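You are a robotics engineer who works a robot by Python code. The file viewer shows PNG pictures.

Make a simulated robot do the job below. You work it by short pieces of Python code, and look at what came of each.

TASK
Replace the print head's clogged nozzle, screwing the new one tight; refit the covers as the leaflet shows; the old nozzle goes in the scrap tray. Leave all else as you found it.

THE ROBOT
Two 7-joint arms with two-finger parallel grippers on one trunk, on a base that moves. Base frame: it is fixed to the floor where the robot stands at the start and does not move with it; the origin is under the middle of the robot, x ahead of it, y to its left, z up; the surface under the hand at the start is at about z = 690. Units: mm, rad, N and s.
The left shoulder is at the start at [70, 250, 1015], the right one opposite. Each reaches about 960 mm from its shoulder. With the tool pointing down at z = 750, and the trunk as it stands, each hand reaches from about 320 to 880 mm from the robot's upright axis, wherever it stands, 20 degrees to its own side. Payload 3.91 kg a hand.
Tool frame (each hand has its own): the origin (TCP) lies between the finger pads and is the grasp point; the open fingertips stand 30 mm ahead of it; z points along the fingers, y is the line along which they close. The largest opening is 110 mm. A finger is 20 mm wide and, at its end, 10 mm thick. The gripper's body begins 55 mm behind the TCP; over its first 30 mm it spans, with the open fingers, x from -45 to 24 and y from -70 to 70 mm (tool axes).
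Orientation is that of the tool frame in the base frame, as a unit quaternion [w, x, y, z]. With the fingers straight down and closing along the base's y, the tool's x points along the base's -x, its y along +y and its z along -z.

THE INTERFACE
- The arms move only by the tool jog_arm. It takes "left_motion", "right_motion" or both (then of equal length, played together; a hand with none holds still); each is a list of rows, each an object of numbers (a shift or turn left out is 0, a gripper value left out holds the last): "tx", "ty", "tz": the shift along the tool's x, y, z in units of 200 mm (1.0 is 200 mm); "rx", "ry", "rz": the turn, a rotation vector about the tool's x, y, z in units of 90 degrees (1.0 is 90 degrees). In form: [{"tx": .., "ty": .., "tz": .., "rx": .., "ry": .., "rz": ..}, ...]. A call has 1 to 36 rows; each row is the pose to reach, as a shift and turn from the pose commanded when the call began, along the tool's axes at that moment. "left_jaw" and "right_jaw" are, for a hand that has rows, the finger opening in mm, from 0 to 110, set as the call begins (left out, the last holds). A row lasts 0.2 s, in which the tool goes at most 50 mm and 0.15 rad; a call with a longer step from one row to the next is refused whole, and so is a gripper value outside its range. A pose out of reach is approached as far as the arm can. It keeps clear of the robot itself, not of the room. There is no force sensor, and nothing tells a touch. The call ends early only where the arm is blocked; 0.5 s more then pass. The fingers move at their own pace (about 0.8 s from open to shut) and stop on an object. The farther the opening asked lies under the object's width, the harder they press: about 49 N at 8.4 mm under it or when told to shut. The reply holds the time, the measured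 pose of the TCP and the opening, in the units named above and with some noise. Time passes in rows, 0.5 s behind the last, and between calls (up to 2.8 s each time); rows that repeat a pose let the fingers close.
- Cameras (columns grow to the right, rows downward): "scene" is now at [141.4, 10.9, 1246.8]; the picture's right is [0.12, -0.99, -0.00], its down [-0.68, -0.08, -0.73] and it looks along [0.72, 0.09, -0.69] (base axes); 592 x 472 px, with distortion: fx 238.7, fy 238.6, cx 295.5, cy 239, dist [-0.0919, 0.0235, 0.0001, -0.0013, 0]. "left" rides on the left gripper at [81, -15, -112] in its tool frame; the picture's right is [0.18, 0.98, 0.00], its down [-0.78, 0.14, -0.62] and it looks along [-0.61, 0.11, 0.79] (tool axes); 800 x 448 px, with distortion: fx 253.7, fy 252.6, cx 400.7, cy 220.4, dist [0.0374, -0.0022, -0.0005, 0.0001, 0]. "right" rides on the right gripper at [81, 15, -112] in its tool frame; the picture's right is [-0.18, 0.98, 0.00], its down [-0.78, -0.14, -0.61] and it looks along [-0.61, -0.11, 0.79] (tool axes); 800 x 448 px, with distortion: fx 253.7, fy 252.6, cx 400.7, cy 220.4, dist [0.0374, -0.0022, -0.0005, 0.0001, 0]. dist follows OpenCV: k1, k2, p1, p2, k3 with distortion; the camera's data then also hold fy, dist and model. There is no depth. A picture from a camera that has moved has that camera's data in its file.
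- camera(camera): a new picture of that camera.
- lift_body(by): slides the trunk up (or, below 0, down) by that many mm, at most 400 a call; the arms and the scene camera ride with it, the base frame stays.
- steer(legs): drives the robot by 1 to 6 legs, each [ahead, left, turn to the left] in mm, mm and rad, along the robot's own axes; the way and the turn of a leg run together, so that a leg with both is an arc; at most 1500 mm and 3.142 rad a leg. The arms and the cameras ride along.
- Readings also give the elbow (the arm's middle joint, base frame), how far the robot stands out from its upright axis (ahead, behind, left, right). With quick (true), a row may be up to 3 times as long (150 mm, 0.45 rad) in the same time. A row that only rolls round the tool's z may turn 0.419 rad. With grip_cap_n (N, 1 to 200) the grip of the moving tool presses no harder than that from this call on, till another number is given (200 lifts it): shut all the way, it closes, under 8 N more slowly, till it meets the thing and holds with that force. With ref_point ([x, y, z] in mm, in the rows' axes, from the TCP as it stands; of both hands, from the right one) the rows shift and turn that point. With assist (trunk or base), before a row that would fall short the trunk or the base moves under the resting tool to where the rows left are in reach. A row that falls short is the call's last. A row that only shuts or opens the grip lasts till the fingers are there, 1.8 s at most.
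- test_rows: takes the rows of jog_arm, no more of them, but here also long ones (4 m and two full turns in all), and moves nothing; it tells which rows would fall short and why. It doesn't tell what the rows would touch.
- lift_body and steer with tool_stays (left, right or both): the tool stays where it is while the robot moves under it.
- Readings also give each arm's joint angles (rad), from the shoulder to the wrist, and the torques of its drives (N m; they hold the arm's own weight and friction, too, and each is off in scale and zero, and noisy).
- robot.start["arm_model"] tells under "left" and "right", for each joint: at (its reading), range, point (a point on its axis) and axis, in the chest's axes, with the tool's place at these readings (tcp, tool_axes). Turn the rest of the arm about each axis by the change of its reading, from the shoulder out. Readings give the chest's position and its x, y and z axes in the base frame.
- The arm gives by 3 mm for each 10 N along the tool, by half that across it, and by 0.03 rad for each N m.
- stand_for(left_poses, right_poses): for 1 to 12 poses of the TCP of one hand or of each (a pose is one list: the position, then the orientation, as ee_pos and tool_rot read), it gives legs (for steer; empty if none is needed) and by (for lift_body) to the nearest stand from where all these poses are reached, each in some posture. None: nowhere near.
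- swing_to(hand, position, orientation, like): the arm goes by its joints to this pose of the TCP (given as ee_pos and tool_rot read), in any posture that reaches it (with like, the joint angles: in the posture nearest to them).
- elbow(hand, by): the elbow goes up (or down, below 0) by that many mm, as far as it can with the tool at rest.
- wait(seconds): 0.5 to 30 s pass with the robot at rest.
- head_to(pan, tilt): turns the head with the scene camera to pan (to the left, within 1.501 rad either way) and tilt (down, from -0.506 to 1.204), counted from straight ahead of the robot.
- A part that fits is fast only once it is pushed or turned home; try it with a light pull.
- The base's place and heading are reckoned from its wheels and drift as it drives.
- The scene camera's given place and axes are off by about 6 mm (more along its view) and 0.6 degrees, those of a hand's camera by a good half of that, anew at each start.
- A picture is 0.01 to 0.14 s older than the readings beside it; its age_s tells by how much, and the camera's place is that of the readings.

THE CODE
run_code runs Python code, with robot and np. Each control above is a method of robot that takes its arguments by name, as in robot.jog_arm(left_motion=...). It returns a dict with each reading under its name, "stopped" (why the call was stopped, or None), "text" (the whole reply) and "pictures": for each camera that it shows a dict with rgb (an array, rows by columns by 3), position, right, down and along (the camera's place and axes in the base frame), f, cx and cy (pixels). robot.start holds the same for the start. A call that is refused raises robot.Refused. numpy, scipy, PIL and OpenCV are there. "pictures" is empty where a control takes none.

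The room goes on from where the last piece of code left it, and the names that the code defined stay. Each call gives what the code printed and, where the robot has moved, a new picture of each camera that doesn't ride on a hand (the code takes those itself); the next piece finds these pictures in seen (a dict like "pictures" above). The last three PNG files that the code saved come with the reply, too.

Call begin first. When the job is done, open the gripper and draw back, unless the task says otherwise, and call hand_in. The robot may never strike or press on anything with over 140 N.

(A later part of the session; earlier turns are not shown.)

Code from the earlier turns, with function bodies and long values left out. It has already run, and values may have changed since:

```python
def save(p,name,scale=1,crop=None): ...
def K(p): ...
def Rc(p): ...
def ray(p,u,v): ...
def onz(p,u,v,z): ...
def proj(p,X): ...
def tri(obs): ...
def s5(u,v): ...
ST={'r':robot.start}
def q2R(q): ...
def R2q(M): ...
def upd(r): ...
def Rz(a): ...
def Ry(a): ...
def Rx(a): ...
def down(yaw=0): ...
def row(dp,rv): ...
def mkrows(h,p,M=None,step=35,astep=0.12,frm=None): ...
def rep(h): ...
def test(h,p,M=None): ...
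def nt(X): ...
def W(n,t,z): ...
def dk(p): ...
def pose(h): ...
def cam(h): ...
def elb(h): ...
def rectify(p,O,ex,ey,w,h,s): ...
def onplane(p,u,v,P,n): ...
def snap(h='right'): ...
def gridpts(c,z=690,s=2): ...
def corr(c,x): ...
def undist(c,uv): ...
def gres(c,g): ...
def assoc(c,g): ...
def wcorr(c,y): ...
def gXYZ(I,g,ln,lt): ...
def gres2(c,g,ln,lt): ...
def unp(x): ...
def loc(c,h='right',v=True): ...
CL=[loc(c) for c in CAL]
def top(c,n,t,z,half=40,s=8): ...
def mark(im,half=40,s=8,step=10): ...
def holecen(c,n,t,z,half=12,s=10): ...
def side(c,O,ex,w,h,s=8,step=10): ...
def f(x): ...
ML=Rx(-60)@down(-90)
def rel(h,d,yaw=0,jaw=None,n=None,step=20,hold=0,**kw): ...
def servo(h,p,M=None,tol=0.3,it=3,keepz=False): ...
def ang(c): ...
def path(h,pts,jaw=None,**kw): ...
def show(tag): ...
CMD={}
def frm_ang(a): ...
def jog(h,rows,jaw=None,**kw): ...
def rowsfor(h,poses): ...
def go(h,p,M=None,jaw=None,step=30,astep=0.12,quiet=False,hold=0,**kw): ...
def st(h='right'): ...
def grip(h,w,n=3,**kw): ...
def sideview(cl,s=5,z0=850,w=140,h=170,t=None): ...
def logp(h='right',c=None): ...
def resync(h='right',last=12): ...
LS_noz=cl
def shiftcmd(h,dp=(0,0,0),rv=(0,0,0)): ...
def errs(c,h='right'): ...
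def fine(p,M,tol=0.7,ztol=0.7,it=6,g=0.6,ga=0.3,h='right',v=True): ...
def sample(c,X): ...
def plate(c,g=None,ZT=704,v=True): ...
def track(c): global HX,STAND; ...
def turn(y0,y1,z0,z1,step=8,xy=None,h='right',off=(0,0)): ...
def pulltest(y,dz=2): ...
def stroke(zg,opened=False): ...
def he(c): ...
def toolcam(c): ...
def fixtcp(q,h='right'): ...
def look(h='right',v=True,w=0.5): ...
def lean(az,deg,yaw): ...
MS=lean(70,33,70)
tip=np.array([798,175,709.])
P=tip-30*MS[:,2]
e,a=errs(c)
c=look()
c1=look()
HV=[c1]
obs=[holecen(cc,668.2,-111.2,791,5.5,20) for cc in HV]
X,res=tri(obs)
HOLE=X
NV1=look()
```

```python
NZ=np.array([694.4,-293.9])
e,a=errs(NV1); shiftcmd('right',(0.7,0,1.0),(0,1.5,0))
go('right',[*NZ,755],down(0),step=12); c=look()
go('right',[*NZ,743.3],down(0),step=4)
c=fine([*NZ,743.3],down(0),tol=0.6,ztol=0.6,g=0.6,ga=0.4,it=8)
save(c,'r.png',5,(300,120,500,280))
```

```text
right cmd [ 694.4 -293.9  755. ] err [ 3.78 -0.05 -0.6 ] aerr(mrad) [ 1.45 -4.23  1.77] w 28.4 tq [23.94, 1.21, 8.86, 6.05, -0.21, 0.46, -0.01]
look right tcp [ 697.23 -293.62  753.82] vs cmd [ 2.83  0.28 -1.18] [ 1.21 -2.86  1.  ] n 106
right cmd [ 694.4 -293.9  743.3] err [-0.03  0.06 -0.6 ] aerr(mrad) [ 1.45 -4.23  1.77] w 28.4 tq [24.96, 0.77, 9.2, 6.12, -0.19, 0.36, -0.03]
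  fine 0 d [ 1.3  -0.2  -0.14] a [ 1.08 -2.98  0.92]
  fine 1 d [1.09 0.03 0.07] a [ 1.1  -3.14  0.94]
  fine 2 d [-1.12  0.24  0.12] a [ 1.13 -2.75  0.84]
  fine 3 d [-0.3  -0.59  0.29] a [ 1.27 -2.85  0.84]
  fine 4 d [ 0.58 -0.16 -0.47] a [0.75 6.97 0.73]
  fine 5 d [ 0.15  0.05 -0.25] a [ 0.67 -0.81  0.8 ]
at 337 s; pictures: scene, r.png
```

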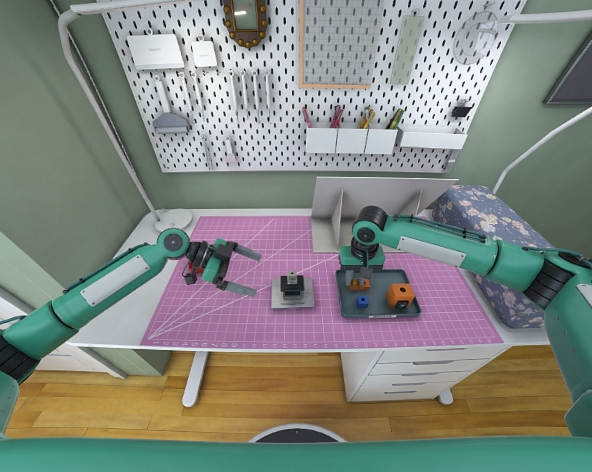

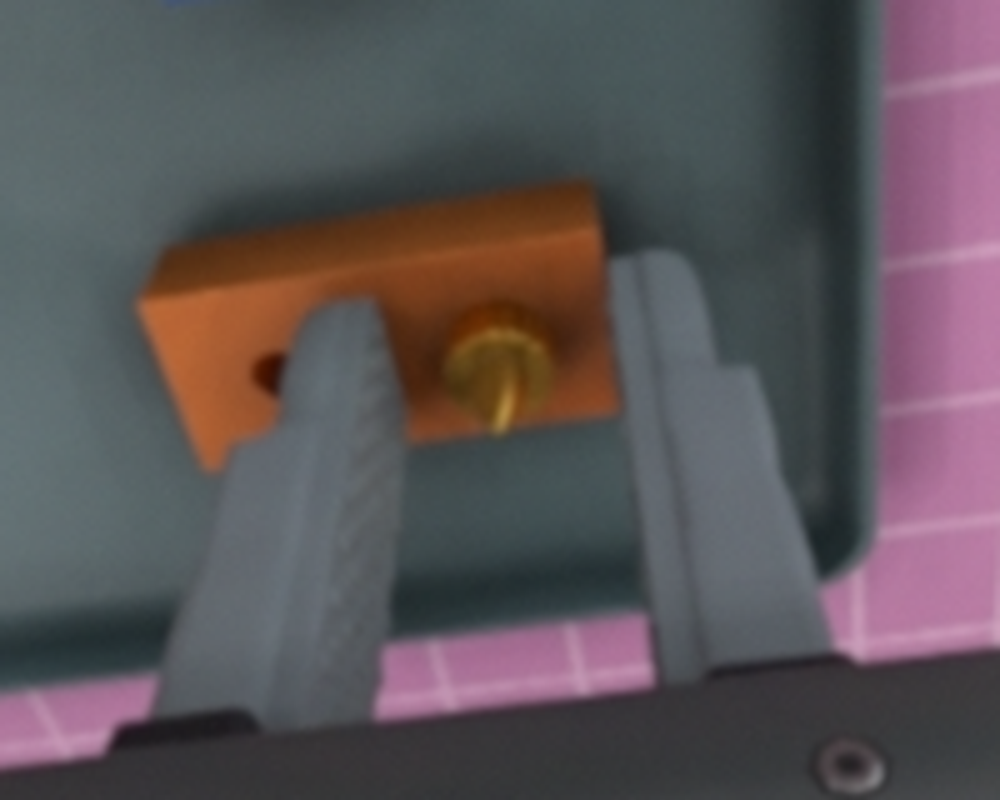

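```python
grip('right',0,grip_cap_n=35); c=look(); NG=c; rs=[c['rgb']]
go('right',[*NZ,749],down(0),step=1.5); c=look(); rs.append(c['rgb'])
go('right',[*NZ,762],down(0),step=3); c=look(); rs.append(c['rgb'])
save(np.hstack([r_[120:260,310:470] for r_ in rs]),'r.png',3.5)
```

```text
right cmd [ 694.4 -293.9  743.3] err [0.73 0.16 1.4 ] aerr(mrad) [0.27 1.98 1.77] w 12.7 tq [24.42, 0.8, 9.07, 5.89, -0.11, 0.34, -0.04]
look right tcp [ 694.02 -294.25  743.35] vs cmd [-0.38 -0.35  0.05] [-0.66  2.56  0.48] n 96
right cmd [ 694.4 -293.9  749. ] err [ 0.45 -0.49 -0.6 ] aerr(mrad) [0.27 1.98 1.77] w 12.7 tq [25.2, 0.25, 9.45, 5.48, -0.03, 0.24, -0.08]
look right tcp [ 694.74 -293.38  749.02] vs cmd [0.34 0.52 0.02] [-0.65  2.5   0.48] n 105
right cmd [ 694.4 -293.9  762. ] err [-0.11 -0.64  0.1 ] aerr(mrad) [ 0.27  1.98 -0.21] w 12.7 tq [24.78, 0.78, 9.03, 5.82, -0.03, 0.34, -0.04]
look right tcp [ 694.2  -294.54  761.32] vs cmd [-0.2  -0.64 -0.68] [-0.65  2.73  0.34] n 110
at 343 s; pictures: scene, r.png
```

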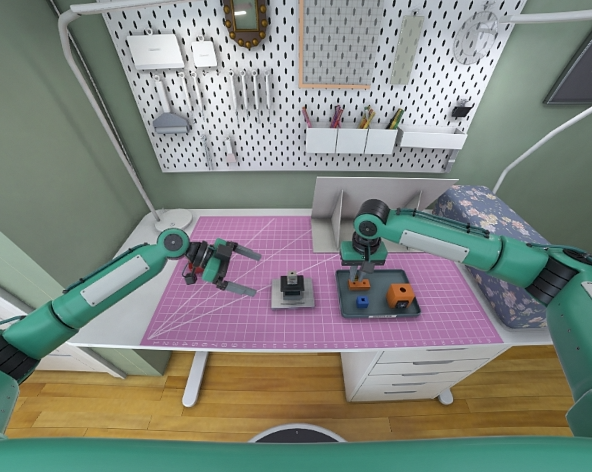

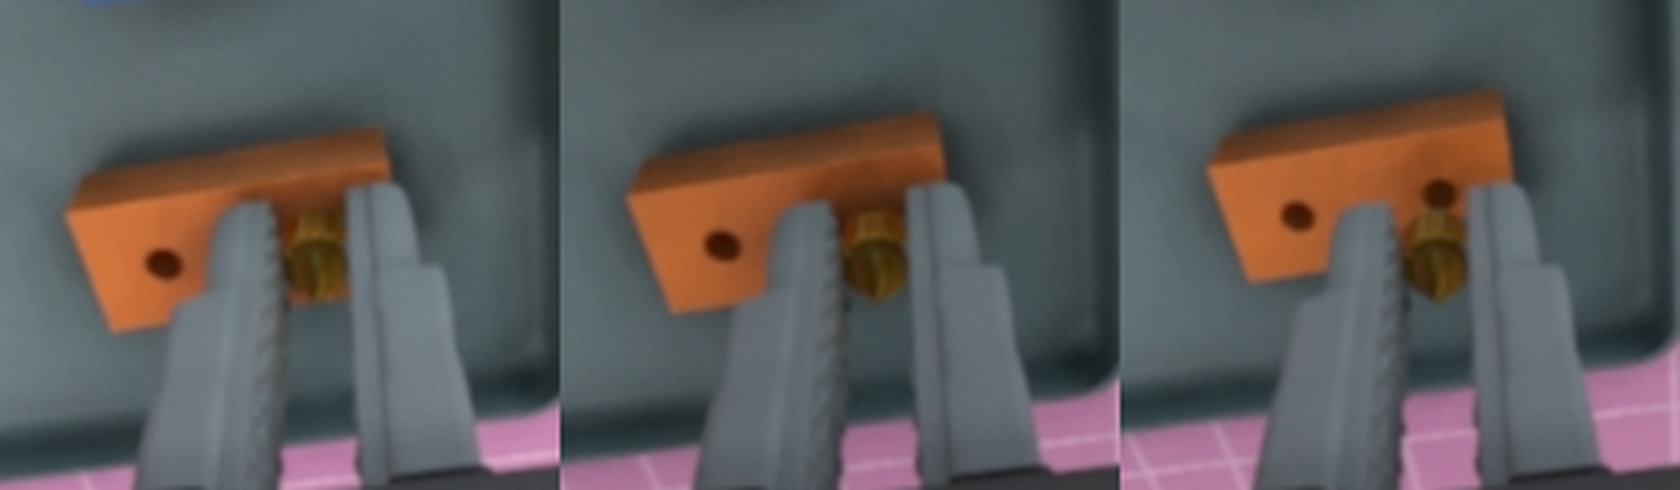

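```python
HX=HOLE[:2].copy()
go('right',[*NZ,850],down(0))
go('right',[*HX,850],down(90))
go('right',[*HX,838],down(90),step=4); c=look(); cl=look('left',False,0); ims=[sideview(cl,14,835,44,55)]; V90=(c,cl)
turn(90,180,838,838,step=15); c=look(); cl=look('left',False,0); ims.append(sideview(cl,14,835,44,55)); V180=(c,cl)
save(np.hstack(ims),'l.png'); save(c,'r.png',5,(300,120,500,280))
```

```text
right cmd [ 694.4 -293.9  850. ] err [1.58 2.52 0.4 ] aerr(mrad) [0.27 1.98 1.77] w 12.7 tq [25.27, 0.24, 9.37, 4.88, -0.12, 0.32, -0.02]
right cmd [ 668.07 -110.99  850.  ] err [ 0.8  -1.29 -0.2 ] aerr(mrad) [ 4.39  0.84 -3.24] w 12.7 tq [26.84, -1.2, 9.71, 4.86, -0.06, 0.37, -0.02]
right cmd [ 668.07 -110.99  838.  ] err [ 0.5   0.24 -0.1 ] aerr(mrad) [ 4.39  0.84 -6.04] w 12.7 tq [26.78, -1.27, 9.26, 5.16, -0.12, 0.38, -0.09]
look right tcp [ 667.77 -111.05  837.92] vs cmd [-0.31 -0.07 -0.08] [ 3.7   2.14 -5.49] n 144
right cmd [ 668.07 -110.99  838.  ] err [0.61 1.04 0.3 ] aerr(mrad) [ 0.27  1.98 -4.18] w 12.7 tq [26.79, -1.1, 9.41, 4.94, -0.21, 0.38, 0.0]
look right tcp [ 667.35 -110.7   836.89] vs cmd [-0.73  0.28 -1.11] [ 1.74  3.23 -7.66] n 113
at 350 s; pictures: scene, l.png, r.png
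```

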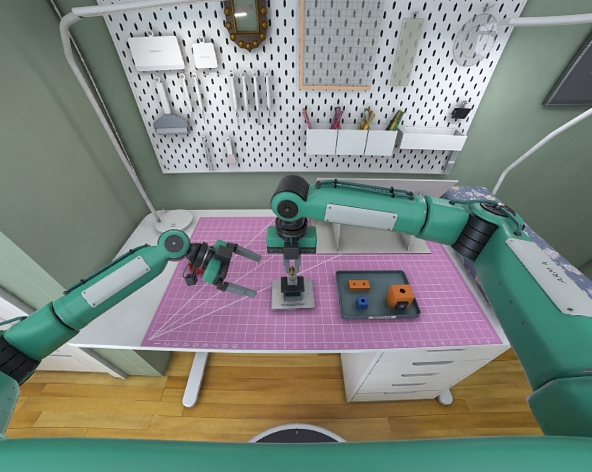

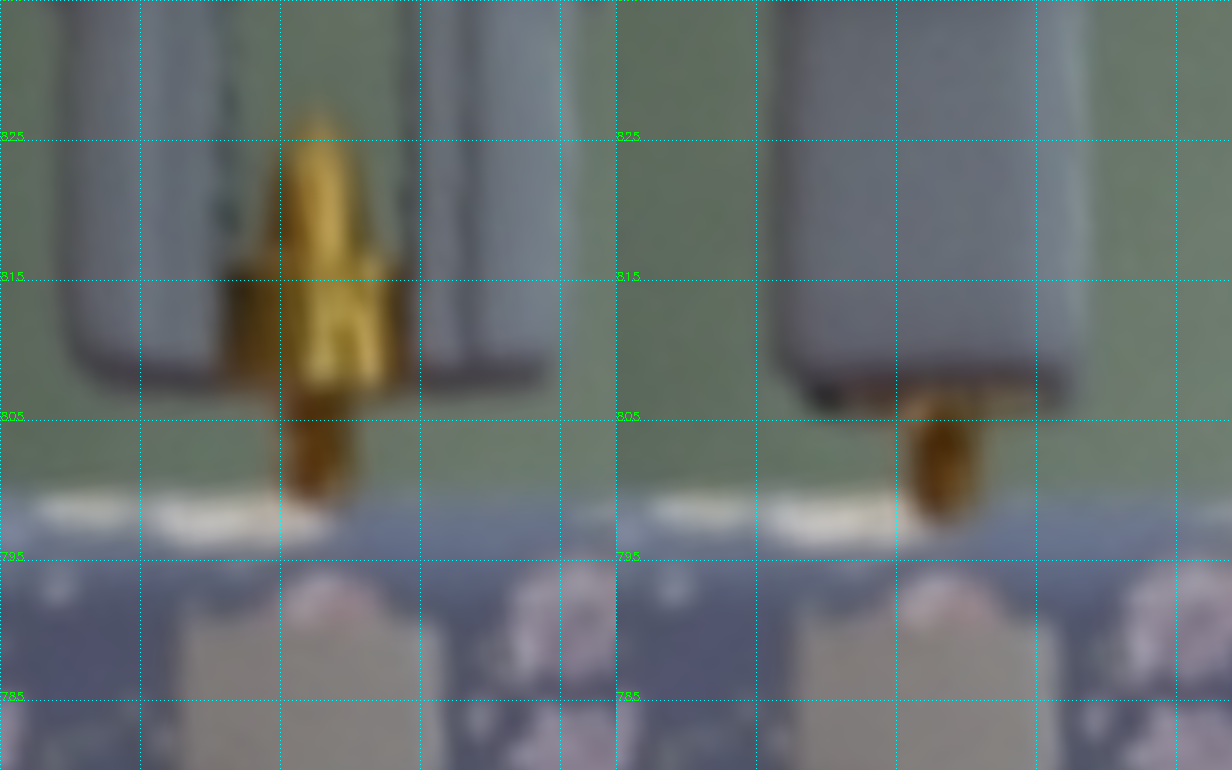

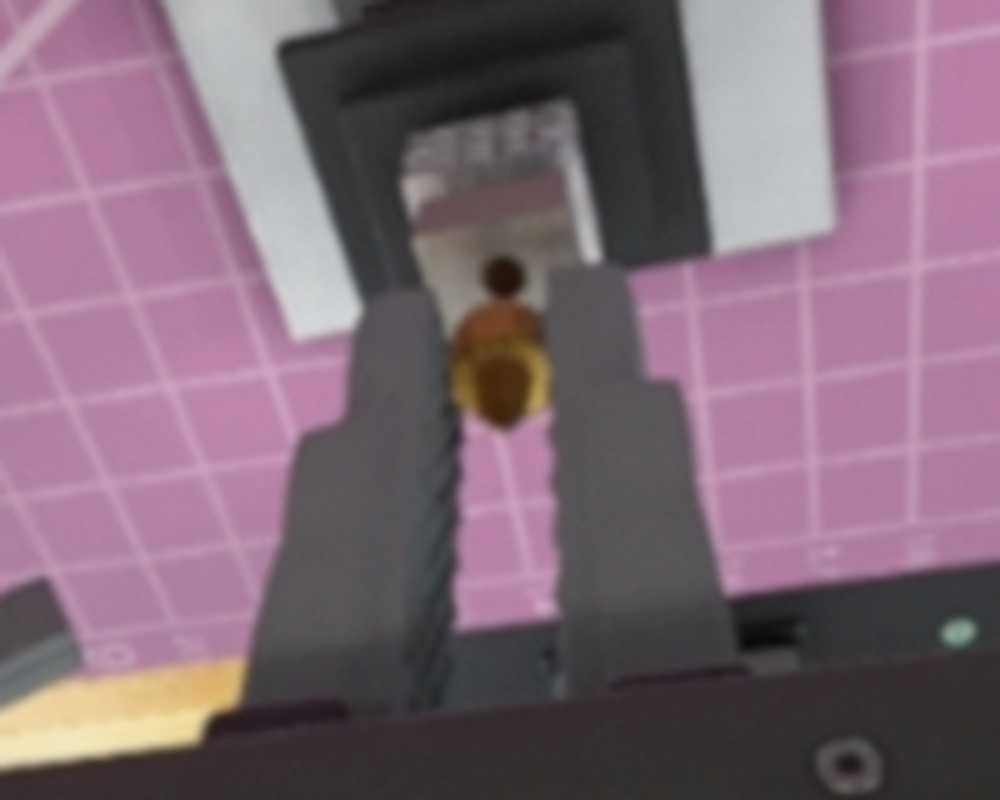

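```python
TX=HX+[0.25,0]
shiftcmd('right',(-0.4,0.1,-0.4),(2,2,-5))
go('right',[*TX,831.5],down(180),step=2)
c=fine([*TX,831.5],down(180),tol=0.4,ztol=0.8,g=0.5,ga=0.3,it=10)
ims=[sideview(look('left',False,0),12,825,40,45)]
go('right',[*TX,828],down(180),step=1); c=look(); ims.append(sideview(look('left',False,0),12,825,40,45))
save(np.hstack(ims),'l.png')
```

```text
right cmd [ 668.32 -110.99  831.5 ] err [1.06 0.54 1.6 ] aerr(mrad) [-0.27 -1.98  1.77] w 12.7 tq [26.83, -1.83, 9.2, 4.37, -0.24, 0.37, -0.02]
  fine 0 d [0.44 1.   0.64] a [-0.58 -3.18  1.46]
  fine 1 d [ 0.29  0.82 -0.32] a [-0.55 -3.3   1.36]
  fine 2 d [ 0.23  0.62 -0.27] a [-0.53 -3.14  1.3 ]
  fine 3 d [ 0.06 -0.62 -0.25] a [-0.49 -3.51  1.23]
  fine 4 d [ 0.9   0.74 -0.12] a [-0.55 -3.26  1.57]
  fine 5 d [ 0.13 -0.47 -0.06] a [-1.5   6.54  1.41]
  fine 6 d [ 0.09 -0.37 -0.04] a [-1.54  6.43  1.61]
right cmd [ 668.32 -110.99  828.  ] err [1.38 0.97 1.4 ] aerr(mrad) [-2.25 -1.72  1.77] w 12.7 tq [25.81, -0.98, 8.99, 4.9, -0.14, 0.39, -0.09]
look right tcp [ 668.07 -110.43  828.45] vs cmd [-0.25  0.56  0.45] [-2.14 -2.08  1.65] n 115
at 360 s; pictures: scene, l.png
```

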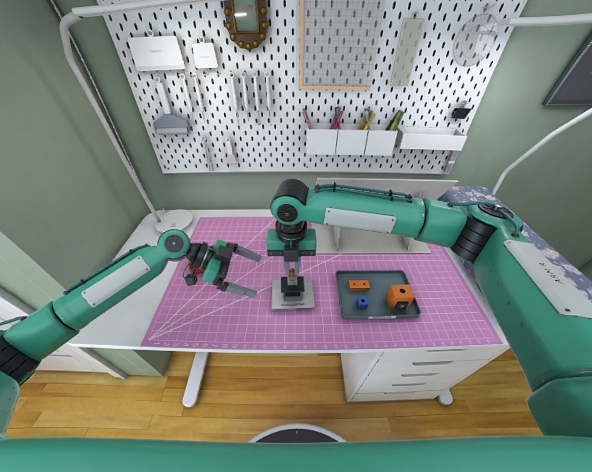

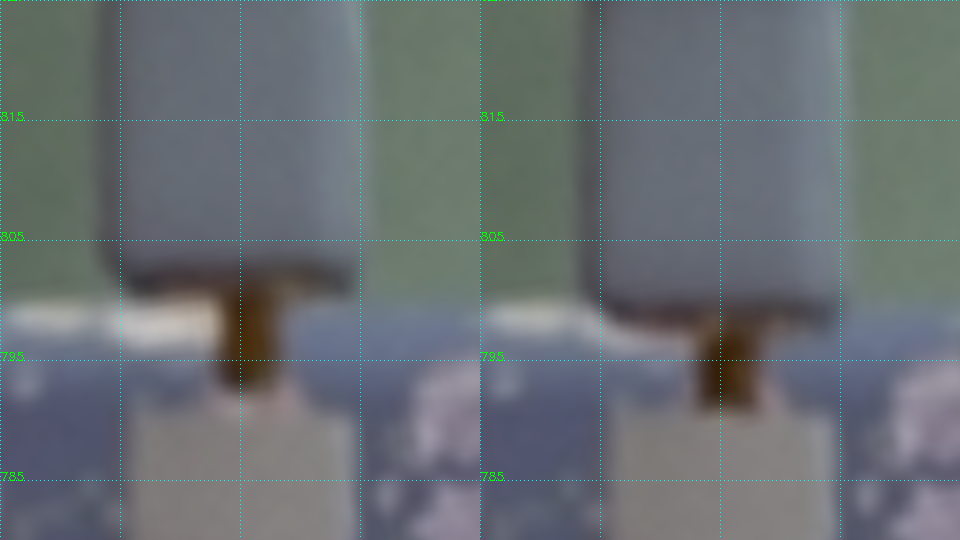

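```python
ims=[]
for z in (825.5,823.5):
    go('right',[*TX,z],down(180),step=1); c=look(); ims.append(sideview(look('left',False,0),12,825,40,45))
save(np.hstack(ims),'l.png')
```

```text
right cmd [ 668.32 -110.99  825.5 ] err [2.17 0.44 0.5 ] aerr(mrad) [-3.96  0.53  1.77] w 12.7 tq [26.54, -3.03, 9.87, 5.1, 0.0, 1.01, -0.08]
look right tcp [ 668.52 -110.78  825.67] vs cmd [0.19 0.21 0.17] [-4.5  -1.18  1.27] n 119
right cmd [ 668.32 -110.99  823.5 ] err [2.14 0.35 2.4 ] aerr(mrad) [-4.23 -1.45  1.77] w 12.7 tq [24.12, -2.96, 8.73, 6.09, 0.5, 0.85, 0.0]
look right tcp [ 668.45 -110.77  825.68] vs cmd [0.12 0.21 2.18] [-4.54 -2.72  1.1 ] n 119
at 362 s; pictures: scene, l.png
```

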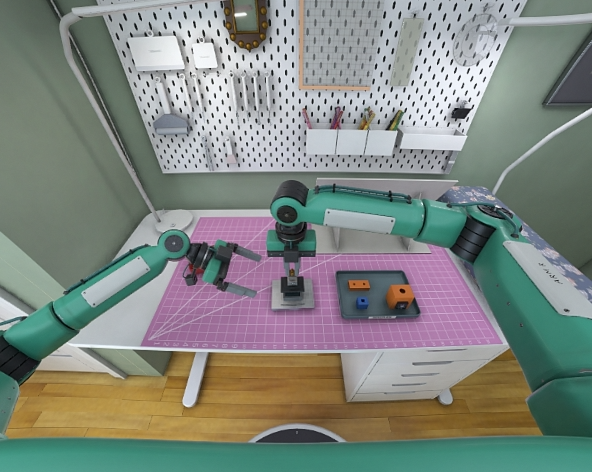

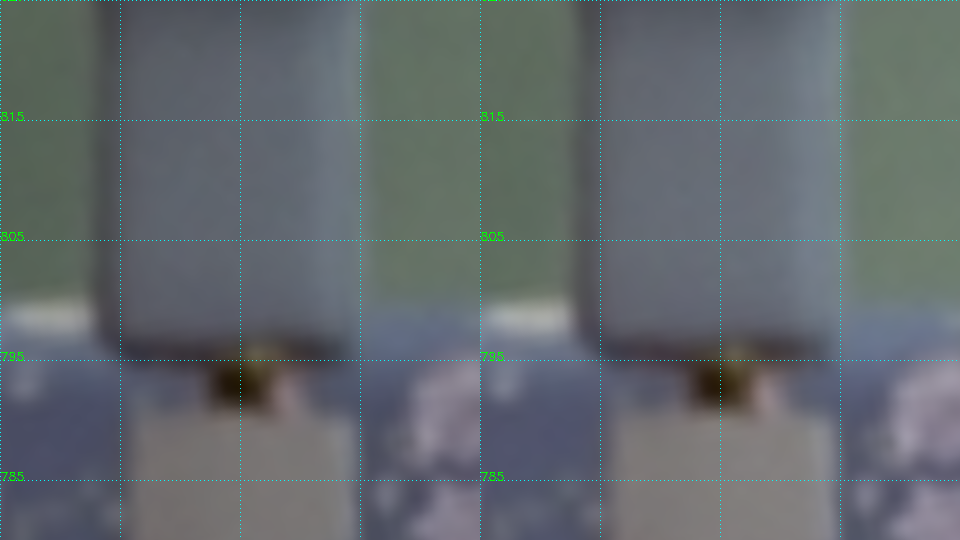

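```python
turn(180,90,823.7,823.5,step=6); c=look(); plate(c); ims=[sideview(look('left',False,0),12,825,40,45)]
turn(90,0,823.5,823.3); c=look(); plate(c)
turn(0,-80,823.3,823.1); c=look(); ims.append(sideview(look('left',False,0),12,825,40,45))
save(np.hstack(ims),'l.png')
```

```text
right cmd [ 668.07 -110.99  823.5 ] err [ 1.46 -1.16  2.5 ] aerr(mrad) [ 0.   -0.    3.96] w 12.7 tq [23.98, -1.49, 7.66, 5.21, -0.11, 0.34, -0.02]
look right tcp [ 668.33 -111.38  825.19] vs cmd [ 0.26 -0.4   1.69] [-2.16 -0.59  3.24] n 134
plate [ 667.83 -111.06    2.87] n 48 grow -0.18 sides [[-1.0, -0.0], [-0.0, 1.0], [1.0, 0.0]]
right cmd [ 668.07 -110.99  823.3 ] err [ 1.03 -0.83  2.5 ] aerr(mrad) [ 3.97 -0.53 -4.18] w 12.7 tq [23.99, 0.08, 7.5, 4.89, -0.15, -0.57, -0.08]
look right tcp [ 667.86 -111.3   825.06] vs cmd [-0.21 -0.31  1.76] [ 2.85  2.04 -5.53] n 124
plate [ 668.24 -111.39    2.72] n 44 grow -0.19 sides [[0.0, -1.0], [-0.0, 1.0], [1.0, 0.0]]
right cmd [ 668.07 -110.99  823.1 ] err [ 1.77 -0.41  2.  ] aerr(mrad) [-1.35  1.48 -2.39] w 12.7 tq [24.45, -1.11, 8.01, 5.95, -0.14, 0.29, -0.03]
look right tcp [ 667.93 -110.77  824.65] vs cmd [-0.14  0.22  1.55] [ 0.21  1.09 -3.06] n 112
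at 372 s; pictures: scene, l.png
```

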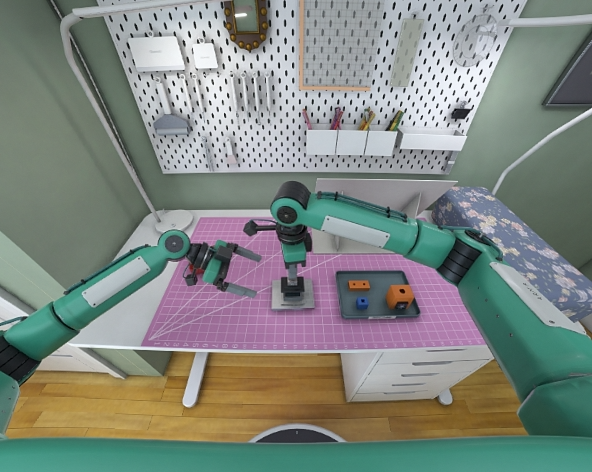

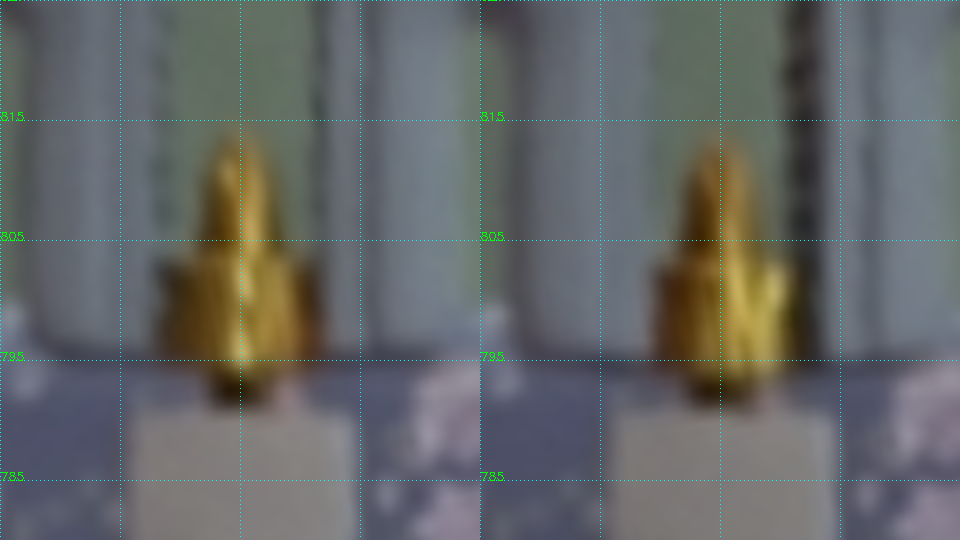

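```python
print(ST['r']['right_joint angles'])
TOT=260
def rewind(zg,zc=None):
    p,Mm=CMD['right']; go('right',[p[0],p[1],pose('right')[0][2]-0.5],Mm,quiet=True)
    grip('right',30)
    im=sideview(look('left',False,0),12,825,40,45)
    go('right',[*HX,zg+2],down(-80),quiet=True)
    turn(-80,80,zg+2,zg+2,step=16); turn(80,240,zg+2,zg+2,step=16)
    go('right',[*HX,zg],down(240),quiet=True,step=1.5)
    c=fine([*HX,zg],down(240),tol=0.6,ztol=0.6,g=0.5,ga=0.2,it=7)
    return im
def cw(zg,cap=35):
    global TOT
    im=rewind(zg)
    grip('right',0,grip_cap_n=cap); c=look(); z=c['tp'][2]
    off=(c['tR'].T@(np.array([*HX,c['tp'][2]])-c['tp']))[:2]; print('off',off); off[1]=0
    turn(240,80,z-0.8,z-1.3,off=off); c=look(); plate(c)
    turn(80,-80,z-1.3,z-1.8,off=off); c=look(); TOT+=320; print('sank',z-c['tp'][2],TOT)
    return im
ims=[cw(824.3),cw(823.4)]
ims.append(sideview(look('left',False,0),12,825,40,45)); save(np.hstack(ims),'l.png')
```

```text
[1.286, 0.274, -1.318, 1.714, 1.318, -1.773, 2.78]
right cmd [ 668.07 -110.99  824.6 ] err [ 0.9  -0.18 -0.4 ] aerr(mrad) [ 0.13  2.83 -2.39] w 29.6 tq [26.61, -2.16, 8.93, 5.95, -0.11, 0.38, -0.07]
right cmd [ 668.07 -110.99  826.3 ] err [-0.84 -1.25 -0.6 ] aerr(mrad) [0.62 2.76 6.57] w 29.6 tq [27.09, -1.15, 9.06, 5.12, -0.13, 0.25, -0.05]
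right cmd [ 668.07 -110.99  826.3 ] err [-0.   -0.45  1.1 ] aerr(mrad) [-3.04  7.4   5.57] w 29.6 tq [26.94, -1.53, 9.44, 4.11, -0.14, 0.29, 0.01]
  fine 0 d [-0.6  -0.49  1.16] a [-2.38  5.1  -1.73]
  fine 1 d [-0.68 -0.68  0.29] a [-2.3   5.35 -1.82]
  fine 2 d [-0.85  0.17 -0.61] a [-2.31  5.07 -1.75]
  fine 3 d [-0.13  0.01 -0.46] a [-3.44 -2.55 -1.71]
right cmd [ 668.07 -110.99  824.3 ] err [ 0.6  -0.51 -1.1 ] aerr(mrad) [-2.61  1.09 -0.04] w 12.5 tq [26.76, -2.95, 10.06, 4.46, 0.06, 0.87, -0.11]
look right tcp [ 668.05 -111.09  824.01] vs cmd [-0.02 -0.1  -0.29] [-1.91  1.95 -2.86] n 76
off [ 0.1  -0.03]
right cmd [ 668.09 -110.89  822.71] err [ 0.61 -0.51 -0.01] aerr(mrad) [-1.69 -1.07 -0.56] w 12.5 tq [25.04, -1.6, 8.45, 4.48, -0.16, 0.07, -0.06]
look right tcp [ 668.36 -110.94  823.48] vs cmd [ 0.26 -0.05  0.76] [-2.12 -0.16 -1.47] n 127
plate [ 667.86 -111.13    2.81] n 46 grow -0.14 sides [[-1.0, -0.0], [-0.0, 1.0], [1.0, 0.0]]
right cmd [ 668.09 -111.08  822.21] err [ 1.   -0.42 -0.61] aerr(mrad) [ 0.13  2.83 -2.39] w 12.5 tq [24.34, -2.22, 8.02, 5.94, -0.09, 0.15, -0.06]
look right tcp [ 668.03 -111.2   823.  ] vs cmd [-0.06 -0.12  0.78] [-0.65  1.55 -1.71] n 111
sank 1.016493006012297 580
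right cmd [ 668.09 -111.08  821.1 ] err [0.94 0.11 1.7 ] aerr(mrad) [ 1.61  4.17 -2.39] w 30.2 tq [26.7, -1.71, 9.11, 5.88, -0.11, 0.36, -0.09]
right cmd [ 668.07 -110.99  825.4 ] err [ 0.77 -0.66  0.3 ] aerr(mrad) [ 0.45 -4.45  2.26] w 30.2 tq [26.81, -2.02, 9.49, 4.59, -0.13, 0.23, -0.1]
right cmd [ 668.07 -110.99  825.4 ] err [0.96 0.43 0.3 ] aerr(mrad) [1.09 2.61 2.77] w 30.2 tq [26.89, -1.77, 9.49, 4.18, -0.06, 0.31, -0.08]
  fine 0 d [ 0.73  0.36 -0.16] a [1.65 2.38 0.56]
  fine 1 d [ 0.58  1.19 -1.09] a [1.82 2.15 0.59]
  fine 2 d [ 0.17  0.71 -0.8 ] a [1.66 2.54 0.58]
  fine 3 d [-0.93  0.46  0.33] a [1.76 2.42 0.48]
  fine 4 d [-0.   -0.77  0.43] a [1.81 2.29 0.56]
  fine 5 d [-0.36 -0.9   0.53] a [ 0.64 -5.48  0.54]
  fine 6 d [-0.34 -0.87  0.54] a [ 0.49 -5.17  0.47]
  fine 7 d [-0.49 -0.02 -0.38] a [ 0.55 -5.37  0.65]
right cmd [ 668.07 -110.99  823.4 ] err [-0.29 -0.37 -0.2 ] aerr(mrad) [-0.33 -4.46  1.18] w 12.3 tq [26.86, -1.25, 9.35, 4.4, -0.1, 0.19, -0.06]
look right tcp [ 667.99 -111.08  823.06] vs cmd [-0.09 -0.09 -0.34] [-0.97 -2.5   1.47] n 74
off [0.13 0.03]
right cmd [ 668.1  -110.86  821.76] err [-0.26 -0.3   1.04] aerr(mrad) [-5.52  1.24 -3.39] w 12.3 tq [24.81, -1.52, 8.35, 5.02, -0.13, 0.25, -0.07]
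look right tcp [ 668.48 -110.96  822.54] vs cmd [ 0.39 -0.09  0.78] [-4.07  0.85 -3.71] n 125
plate [ 667.91 -111.14    2.8 ] n 45 grow -0.15 sides [[-1.0, -0.0], [-0.0, 1.0], [1.0, 0.0]]
right cmd [ 668.1  -111.11  821.26] err [ 1.34 -0.28  1.44] aerr(mrad) [-5.78 -2.56 -4.08] w 12.3 tq [25.33, -1.9, 8.55, 5.2, -0.61, 0.43, -0.04]
look right tcp [ 668.1  -111.26  821.96] vs cmd [ 0.01 -0.15  0.7 ] [-3.85 -0.99 -4.4 ] n 111
sank 1.0985881439551122 900
at 421 s; pictures: scene, l.png
```

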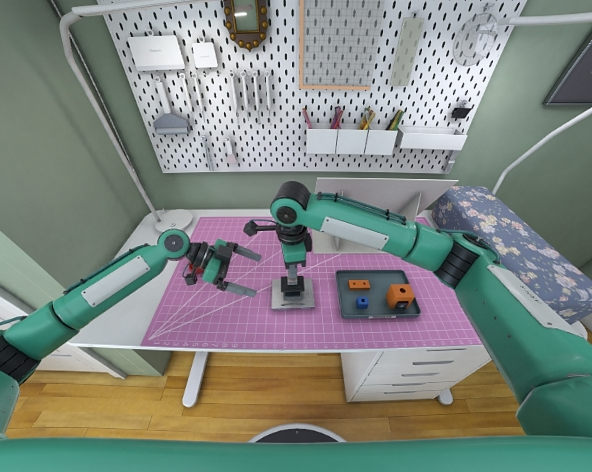

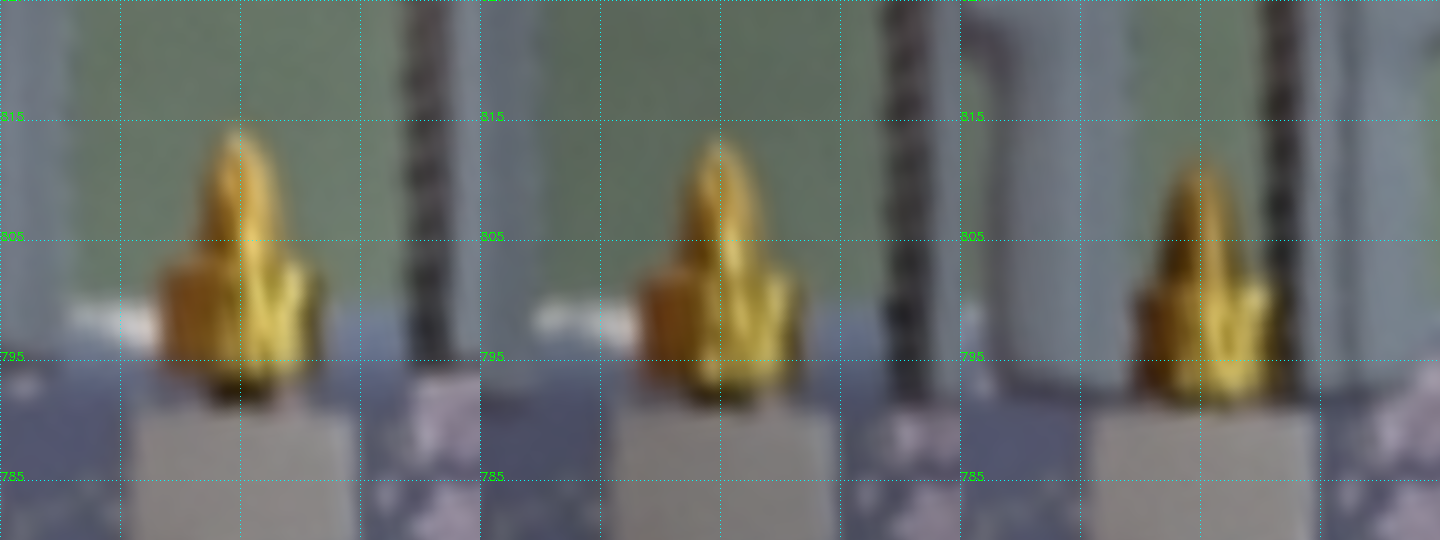

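```python
im=cw(823.0)
im2=rewind(823.0)
save(np.hstack([im,im2,side(LS_noz,[668.9+20,-113.65,825],[-1,0,0],40,45,12)]),'l.png')
```

```text
right cmd [ 668.1  -111.11  822.1 ] err [1.66 0.15 0.7 ] aerr(mrad) [-7.13 -1.09 -4.08] w 30.3 tq [25.82, -1.78, 9.05, 6.22, -0.14, 0.38, -0.04]
right cmd [ 668.07 -110.99  825.  ] err [ 0.98  0.11 -1.2 ] aerr(mrad) [-3.38 -2.14  2.26] w 30.3 tq [26.25, -1.75, 9.4, 4.88, -0.12, 0.27, 0.0]
right cmd [ 668.07 -110.99  825.  ] err [ 0.77 -0.66 -0.9 ] aerr(mrad) [-1.09 -2.61  2.77] w 30.3 tq [26.89, -1.11, 9.01, 4.43, -0.07, 0.29, 0.01]
  fine 0 d [ 0.33 -0.54 -0.12] a [-3.01 -1.21 -3.6 ]
  fine 1 d [0.18 0.37 0.06] a [-2.97 -1.3  -3.42]
right cmd [ 668.07 -110.99  823.  ] err [ 0.47  0.15 -0.1 ] aerr(mrad) [ 0.    0.   -1.62] w 12.7 tq [26.95, -2.39, 10.02, 4.83, -0.01, 0.94, -0.05]
look right tcp [ 668.14 -111.04  823.17] vs cmd [ 0.07 -0.05  0.17] [-0.72  1.12 -3.71] n 77
off [ 0.01 -0.08]
right cmd [ 668.08 -110.98  821.87] err [0.35 0.07 0.53] aerr(mrad) [ 1.07 -1.69 -0.56] w 12.7 tq [25.76, -1.78, 8.04, 4.88, -0.11, 0.19, -0.05]
look right tcp [ 668.43 -111.04  822.59] vs cmd [ 0.35 -0.06  0.71] [-0.88 -1.41 -3.2 ] n 126
plate [ 667.97 -111.14    2.81] n 46 grow -0.14 sides [[-1.0, -0.0], [-0.0, 1.0], [1.0, 0.0]]
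right cmd [ 668.08 -111.    821.37] err [0.32 1.13 0.83] aerr(mrad) [-2.96 -2.7  -2.39] w 12.7 tq [24.3, -1.7, 7.74, 6.34, -0.25, 0.32, -0.04]
look right tcp [ 668.  -111.2  822.1] vs cmd [-0.07 -0.2   0.73] [-3.82 -2.05 -2.31] n 111
sank 1.0746543996210676 1220
right cmd [ 668.08 -111.    821.7 ] err [-0.08  1.55  0.8 ] aerr(mrad) [-7.13 -1.09 -2.39] w 30.3 tq [26.36, -1.7, 8.88, 6.21, -0.14, 0.37, -0.05]
right cmd [ 668.07 -110.99  825.  ] err [-0.07 -0.33 -0.5 ] aerr(mrad) [-4.45 -0.45  0.91] w 30.3 tq [27.13, -1.56, 9.17, 4.74, -0.05, 0.25, -0.05]
right cmd [ 668.07 -110.99  825.  ] err [-0.03  0.6  -0.4 ] aerr(mrad) [-3.7  -1.52  2.77] w 30.3 tq [27.05, -1.4, 9.6, 4.84, -0.1, 0.33, -0.02]
  fine 0 d [-0.53  0.25  0.1 ] a [-3.23  0.98 -1.96]
at 450 s; pictures: scene, l.png
```

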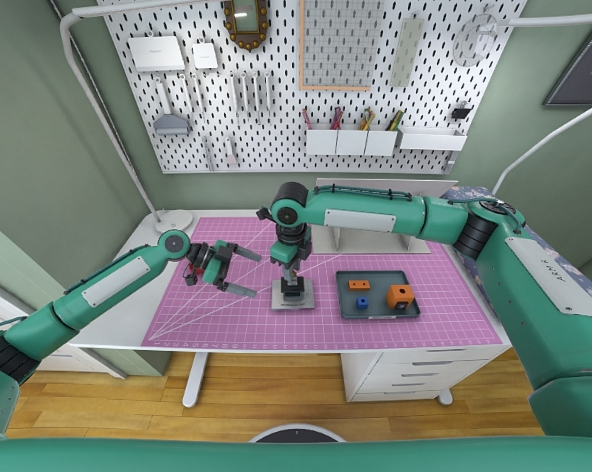

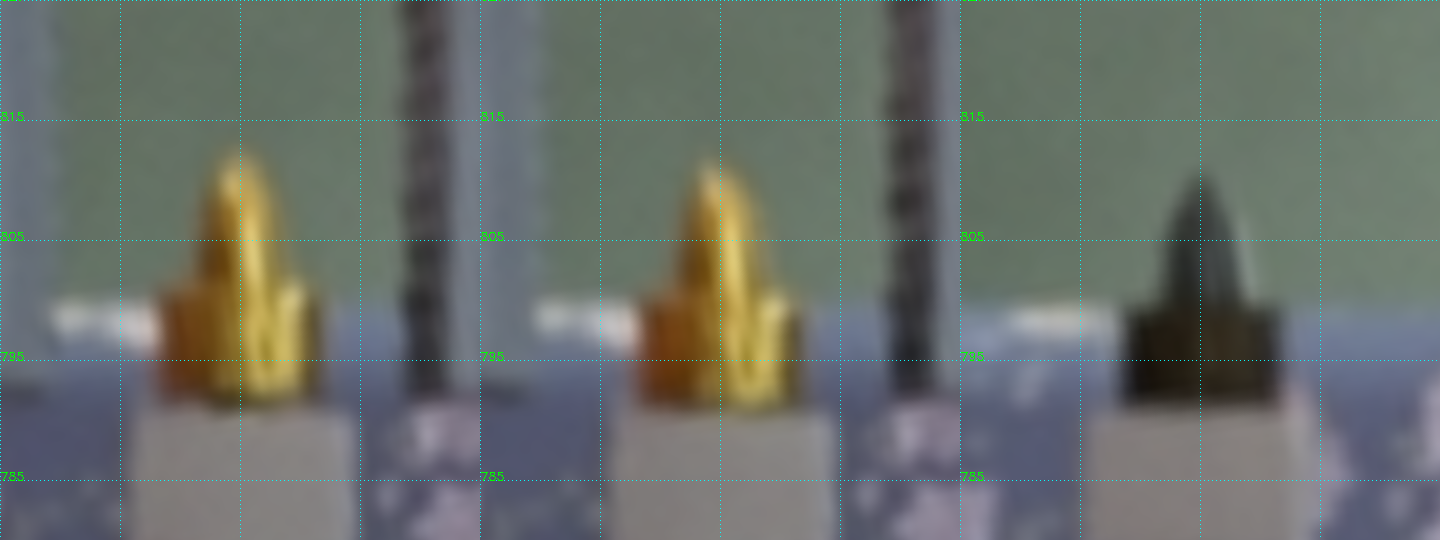

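```python
go('right',[*HX,850],down(240),step=10)
STAND=np.array([668.0,-111.25,2.8])
MH=Rz(2.8)@Rx(-50)@down(-90)
tipL=np.array([STAND[0],STAND[1],717.])+Rz(2.8)@np.array([0,12,0]); PL=tipL-30*MH[:,2]; print(PL)
c=look('left'); e,a=errs(c,'left'); shiftcmd('left',e,a*0.7)
go('left',PL-55*MH[:,2],MH,jaw=76,step=15); c=look('left'); e,a=errs(c,'left'); shiftcmd('left',e*0.8,a*0.5)
go('left',PL-25*MH[:,2],MH,step=10); c=look('left'); save(c,'l.png',1.5)
cr=look(w=0); save(cr,'r.png',1.5)
```

```text
right cmd [ 668.07 -110.99  850.  ] err [ 0.87  0.45 -1.5 ] aerr(mrad) [-1.85 -0.76 -1.62] w 30.3 tq [26.9, -1.34, 9.61, 3.75, -0.16, 0.32, -0.09]
[666.29 -76.31 736.28]
look left tcp [669.24   6.64 797.79] vs cmd [ 1.24 -3.36  0.79] [1.35 0.09 3.51] n 38
left cmd [664.23 -34.23 771.64] err [ 0.19  0.41 -2.84] aerr(mrad) [-5.14  1.59 -4.69] w 76.0 tq [16.45, 6.19, 8.53, 4.72, 0.54, 0.63, -0.04]
look left tcp [664.3  -33.67 768.24] vs cmd [ 0.07  0.56 -3.4 ] [-6.05 -1.13 -2.31] n 72
left cmd [665.36 -57.18 752.35] err [ 1.93 -1.79 -0.45] aerr(mrad) [-0.52  2.97 -3.93] w 76.0 tq [17.89, 5.56, 8.77, 5.56, 0.31, 0.66, 0.01]
look left tcp [666.06 -58.69 752.55] vs cmd [ 0.7  -1.51  0.2 ] [ 1.24  0.03 -3.12] n 62
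look right tcp [ 668.43 -111.44  849.32] vs cmd [ 0.35 -0.45 -0.68] [-3.5   0.35 -1.47] n 60
at 455 s; pictures: scene, l.png, r.png
```

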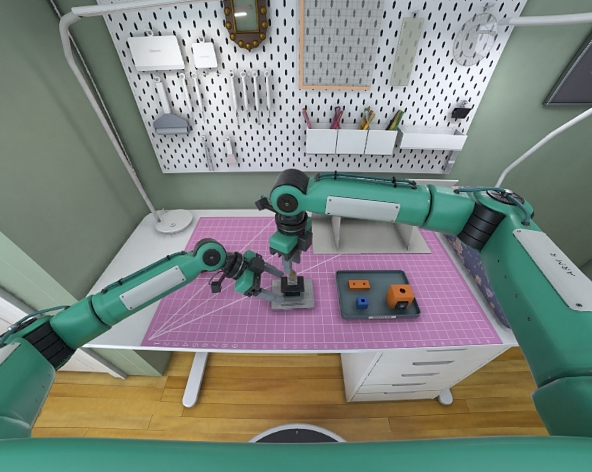

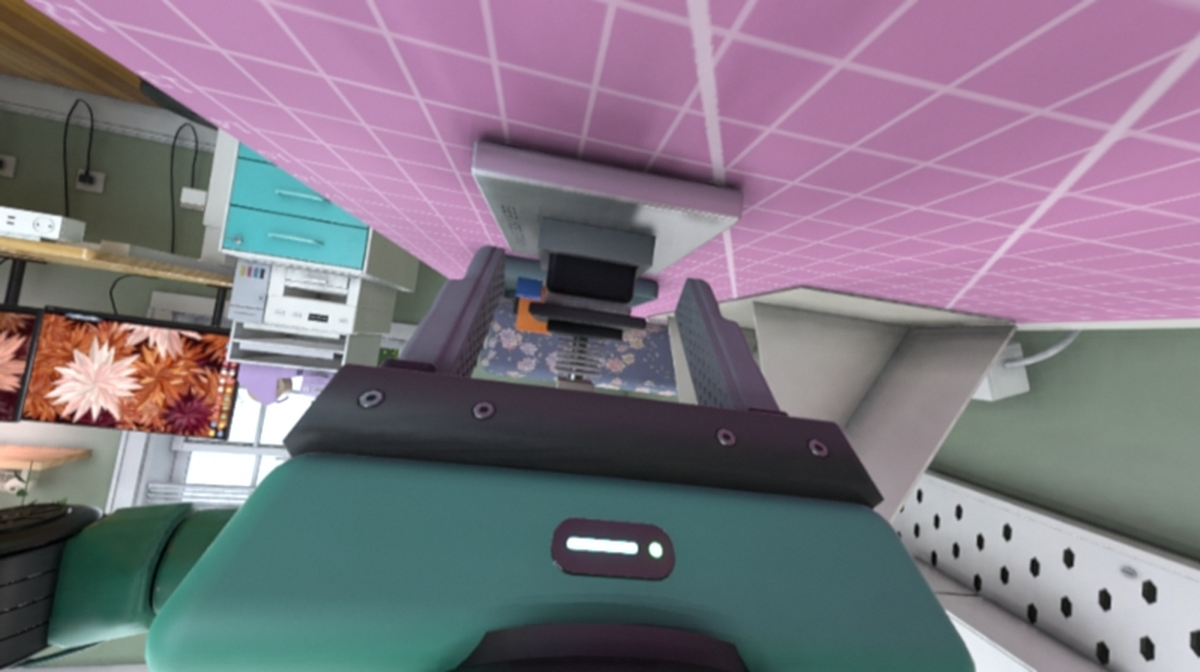

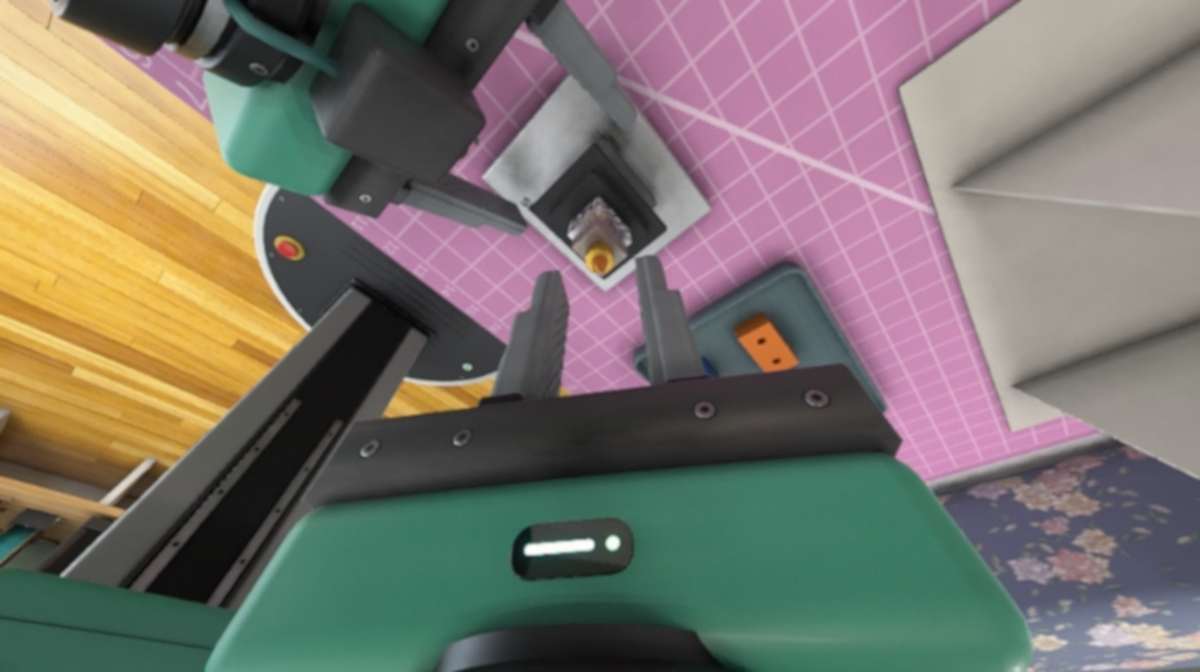

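```python
print(elb('left'),elb('right'))
e,a=errs(c,'left'); shiftcmd('left',e*0.5,a*0.3)
go('left',PL,MH,step=6)
c=fine(PL,MH,tol=0.8,ztol=1.2,g=0.5,ga=0.3,it=4,h='left')
grip('left',0,grip_cap_n=40); c=look('left'); save(c,'l.png',1.5)
cr=look(w=0); save(cr,'r.png',1.5); plate(cr); print(elb('left'))
save(mark(top(cr,*HX,799.8,15,20),15,20,5),'b.png')
```

```text
[433.41 378.76 843.  ] [ 589.91 -475.62 1033.9 ]
left cmd [666.29 -76.31 736.28] err [ 0.44 -0.24 -1.98] aerr(mrad) [-2.2   4.87  3.09] w 76.0 tq [18.14, 5.06, 8.55, 5.09, 0.32, 0.56, 0.07]
  fine 0 d [-0.19  0.04 -0.46] a [0.39 1.53 5.05]
left cmd [666.29 -76.31 736.28] err [ 0.37 -0.11 -1.58] aerr(mrad) [-1.07  3.46  3.78] w 52.5 tq [17.72, 5.09, 7.77, 5.4, 0.5, 0.4, -0.16]
look left tcp [665.92 -76.34 735.92] vs cmd [-0.37 -0.03 -0.37] [-2.34  0.8   3.45] n 49
look right tcp [ 668.5  -111.67  849.23] vs cmd [ 0.42 -0.68 -0.77] [-3.21  0.36 -1.48] n 60
plate [ 668.07 -111.18    2.85] n 27 grow -0.00 sides [[-1.0, -0.0], [0.0, -1.0]]
[437.16 365.19 838.2 ]
at 458 s; pictures: scene, l.png, r.png, b.png
```

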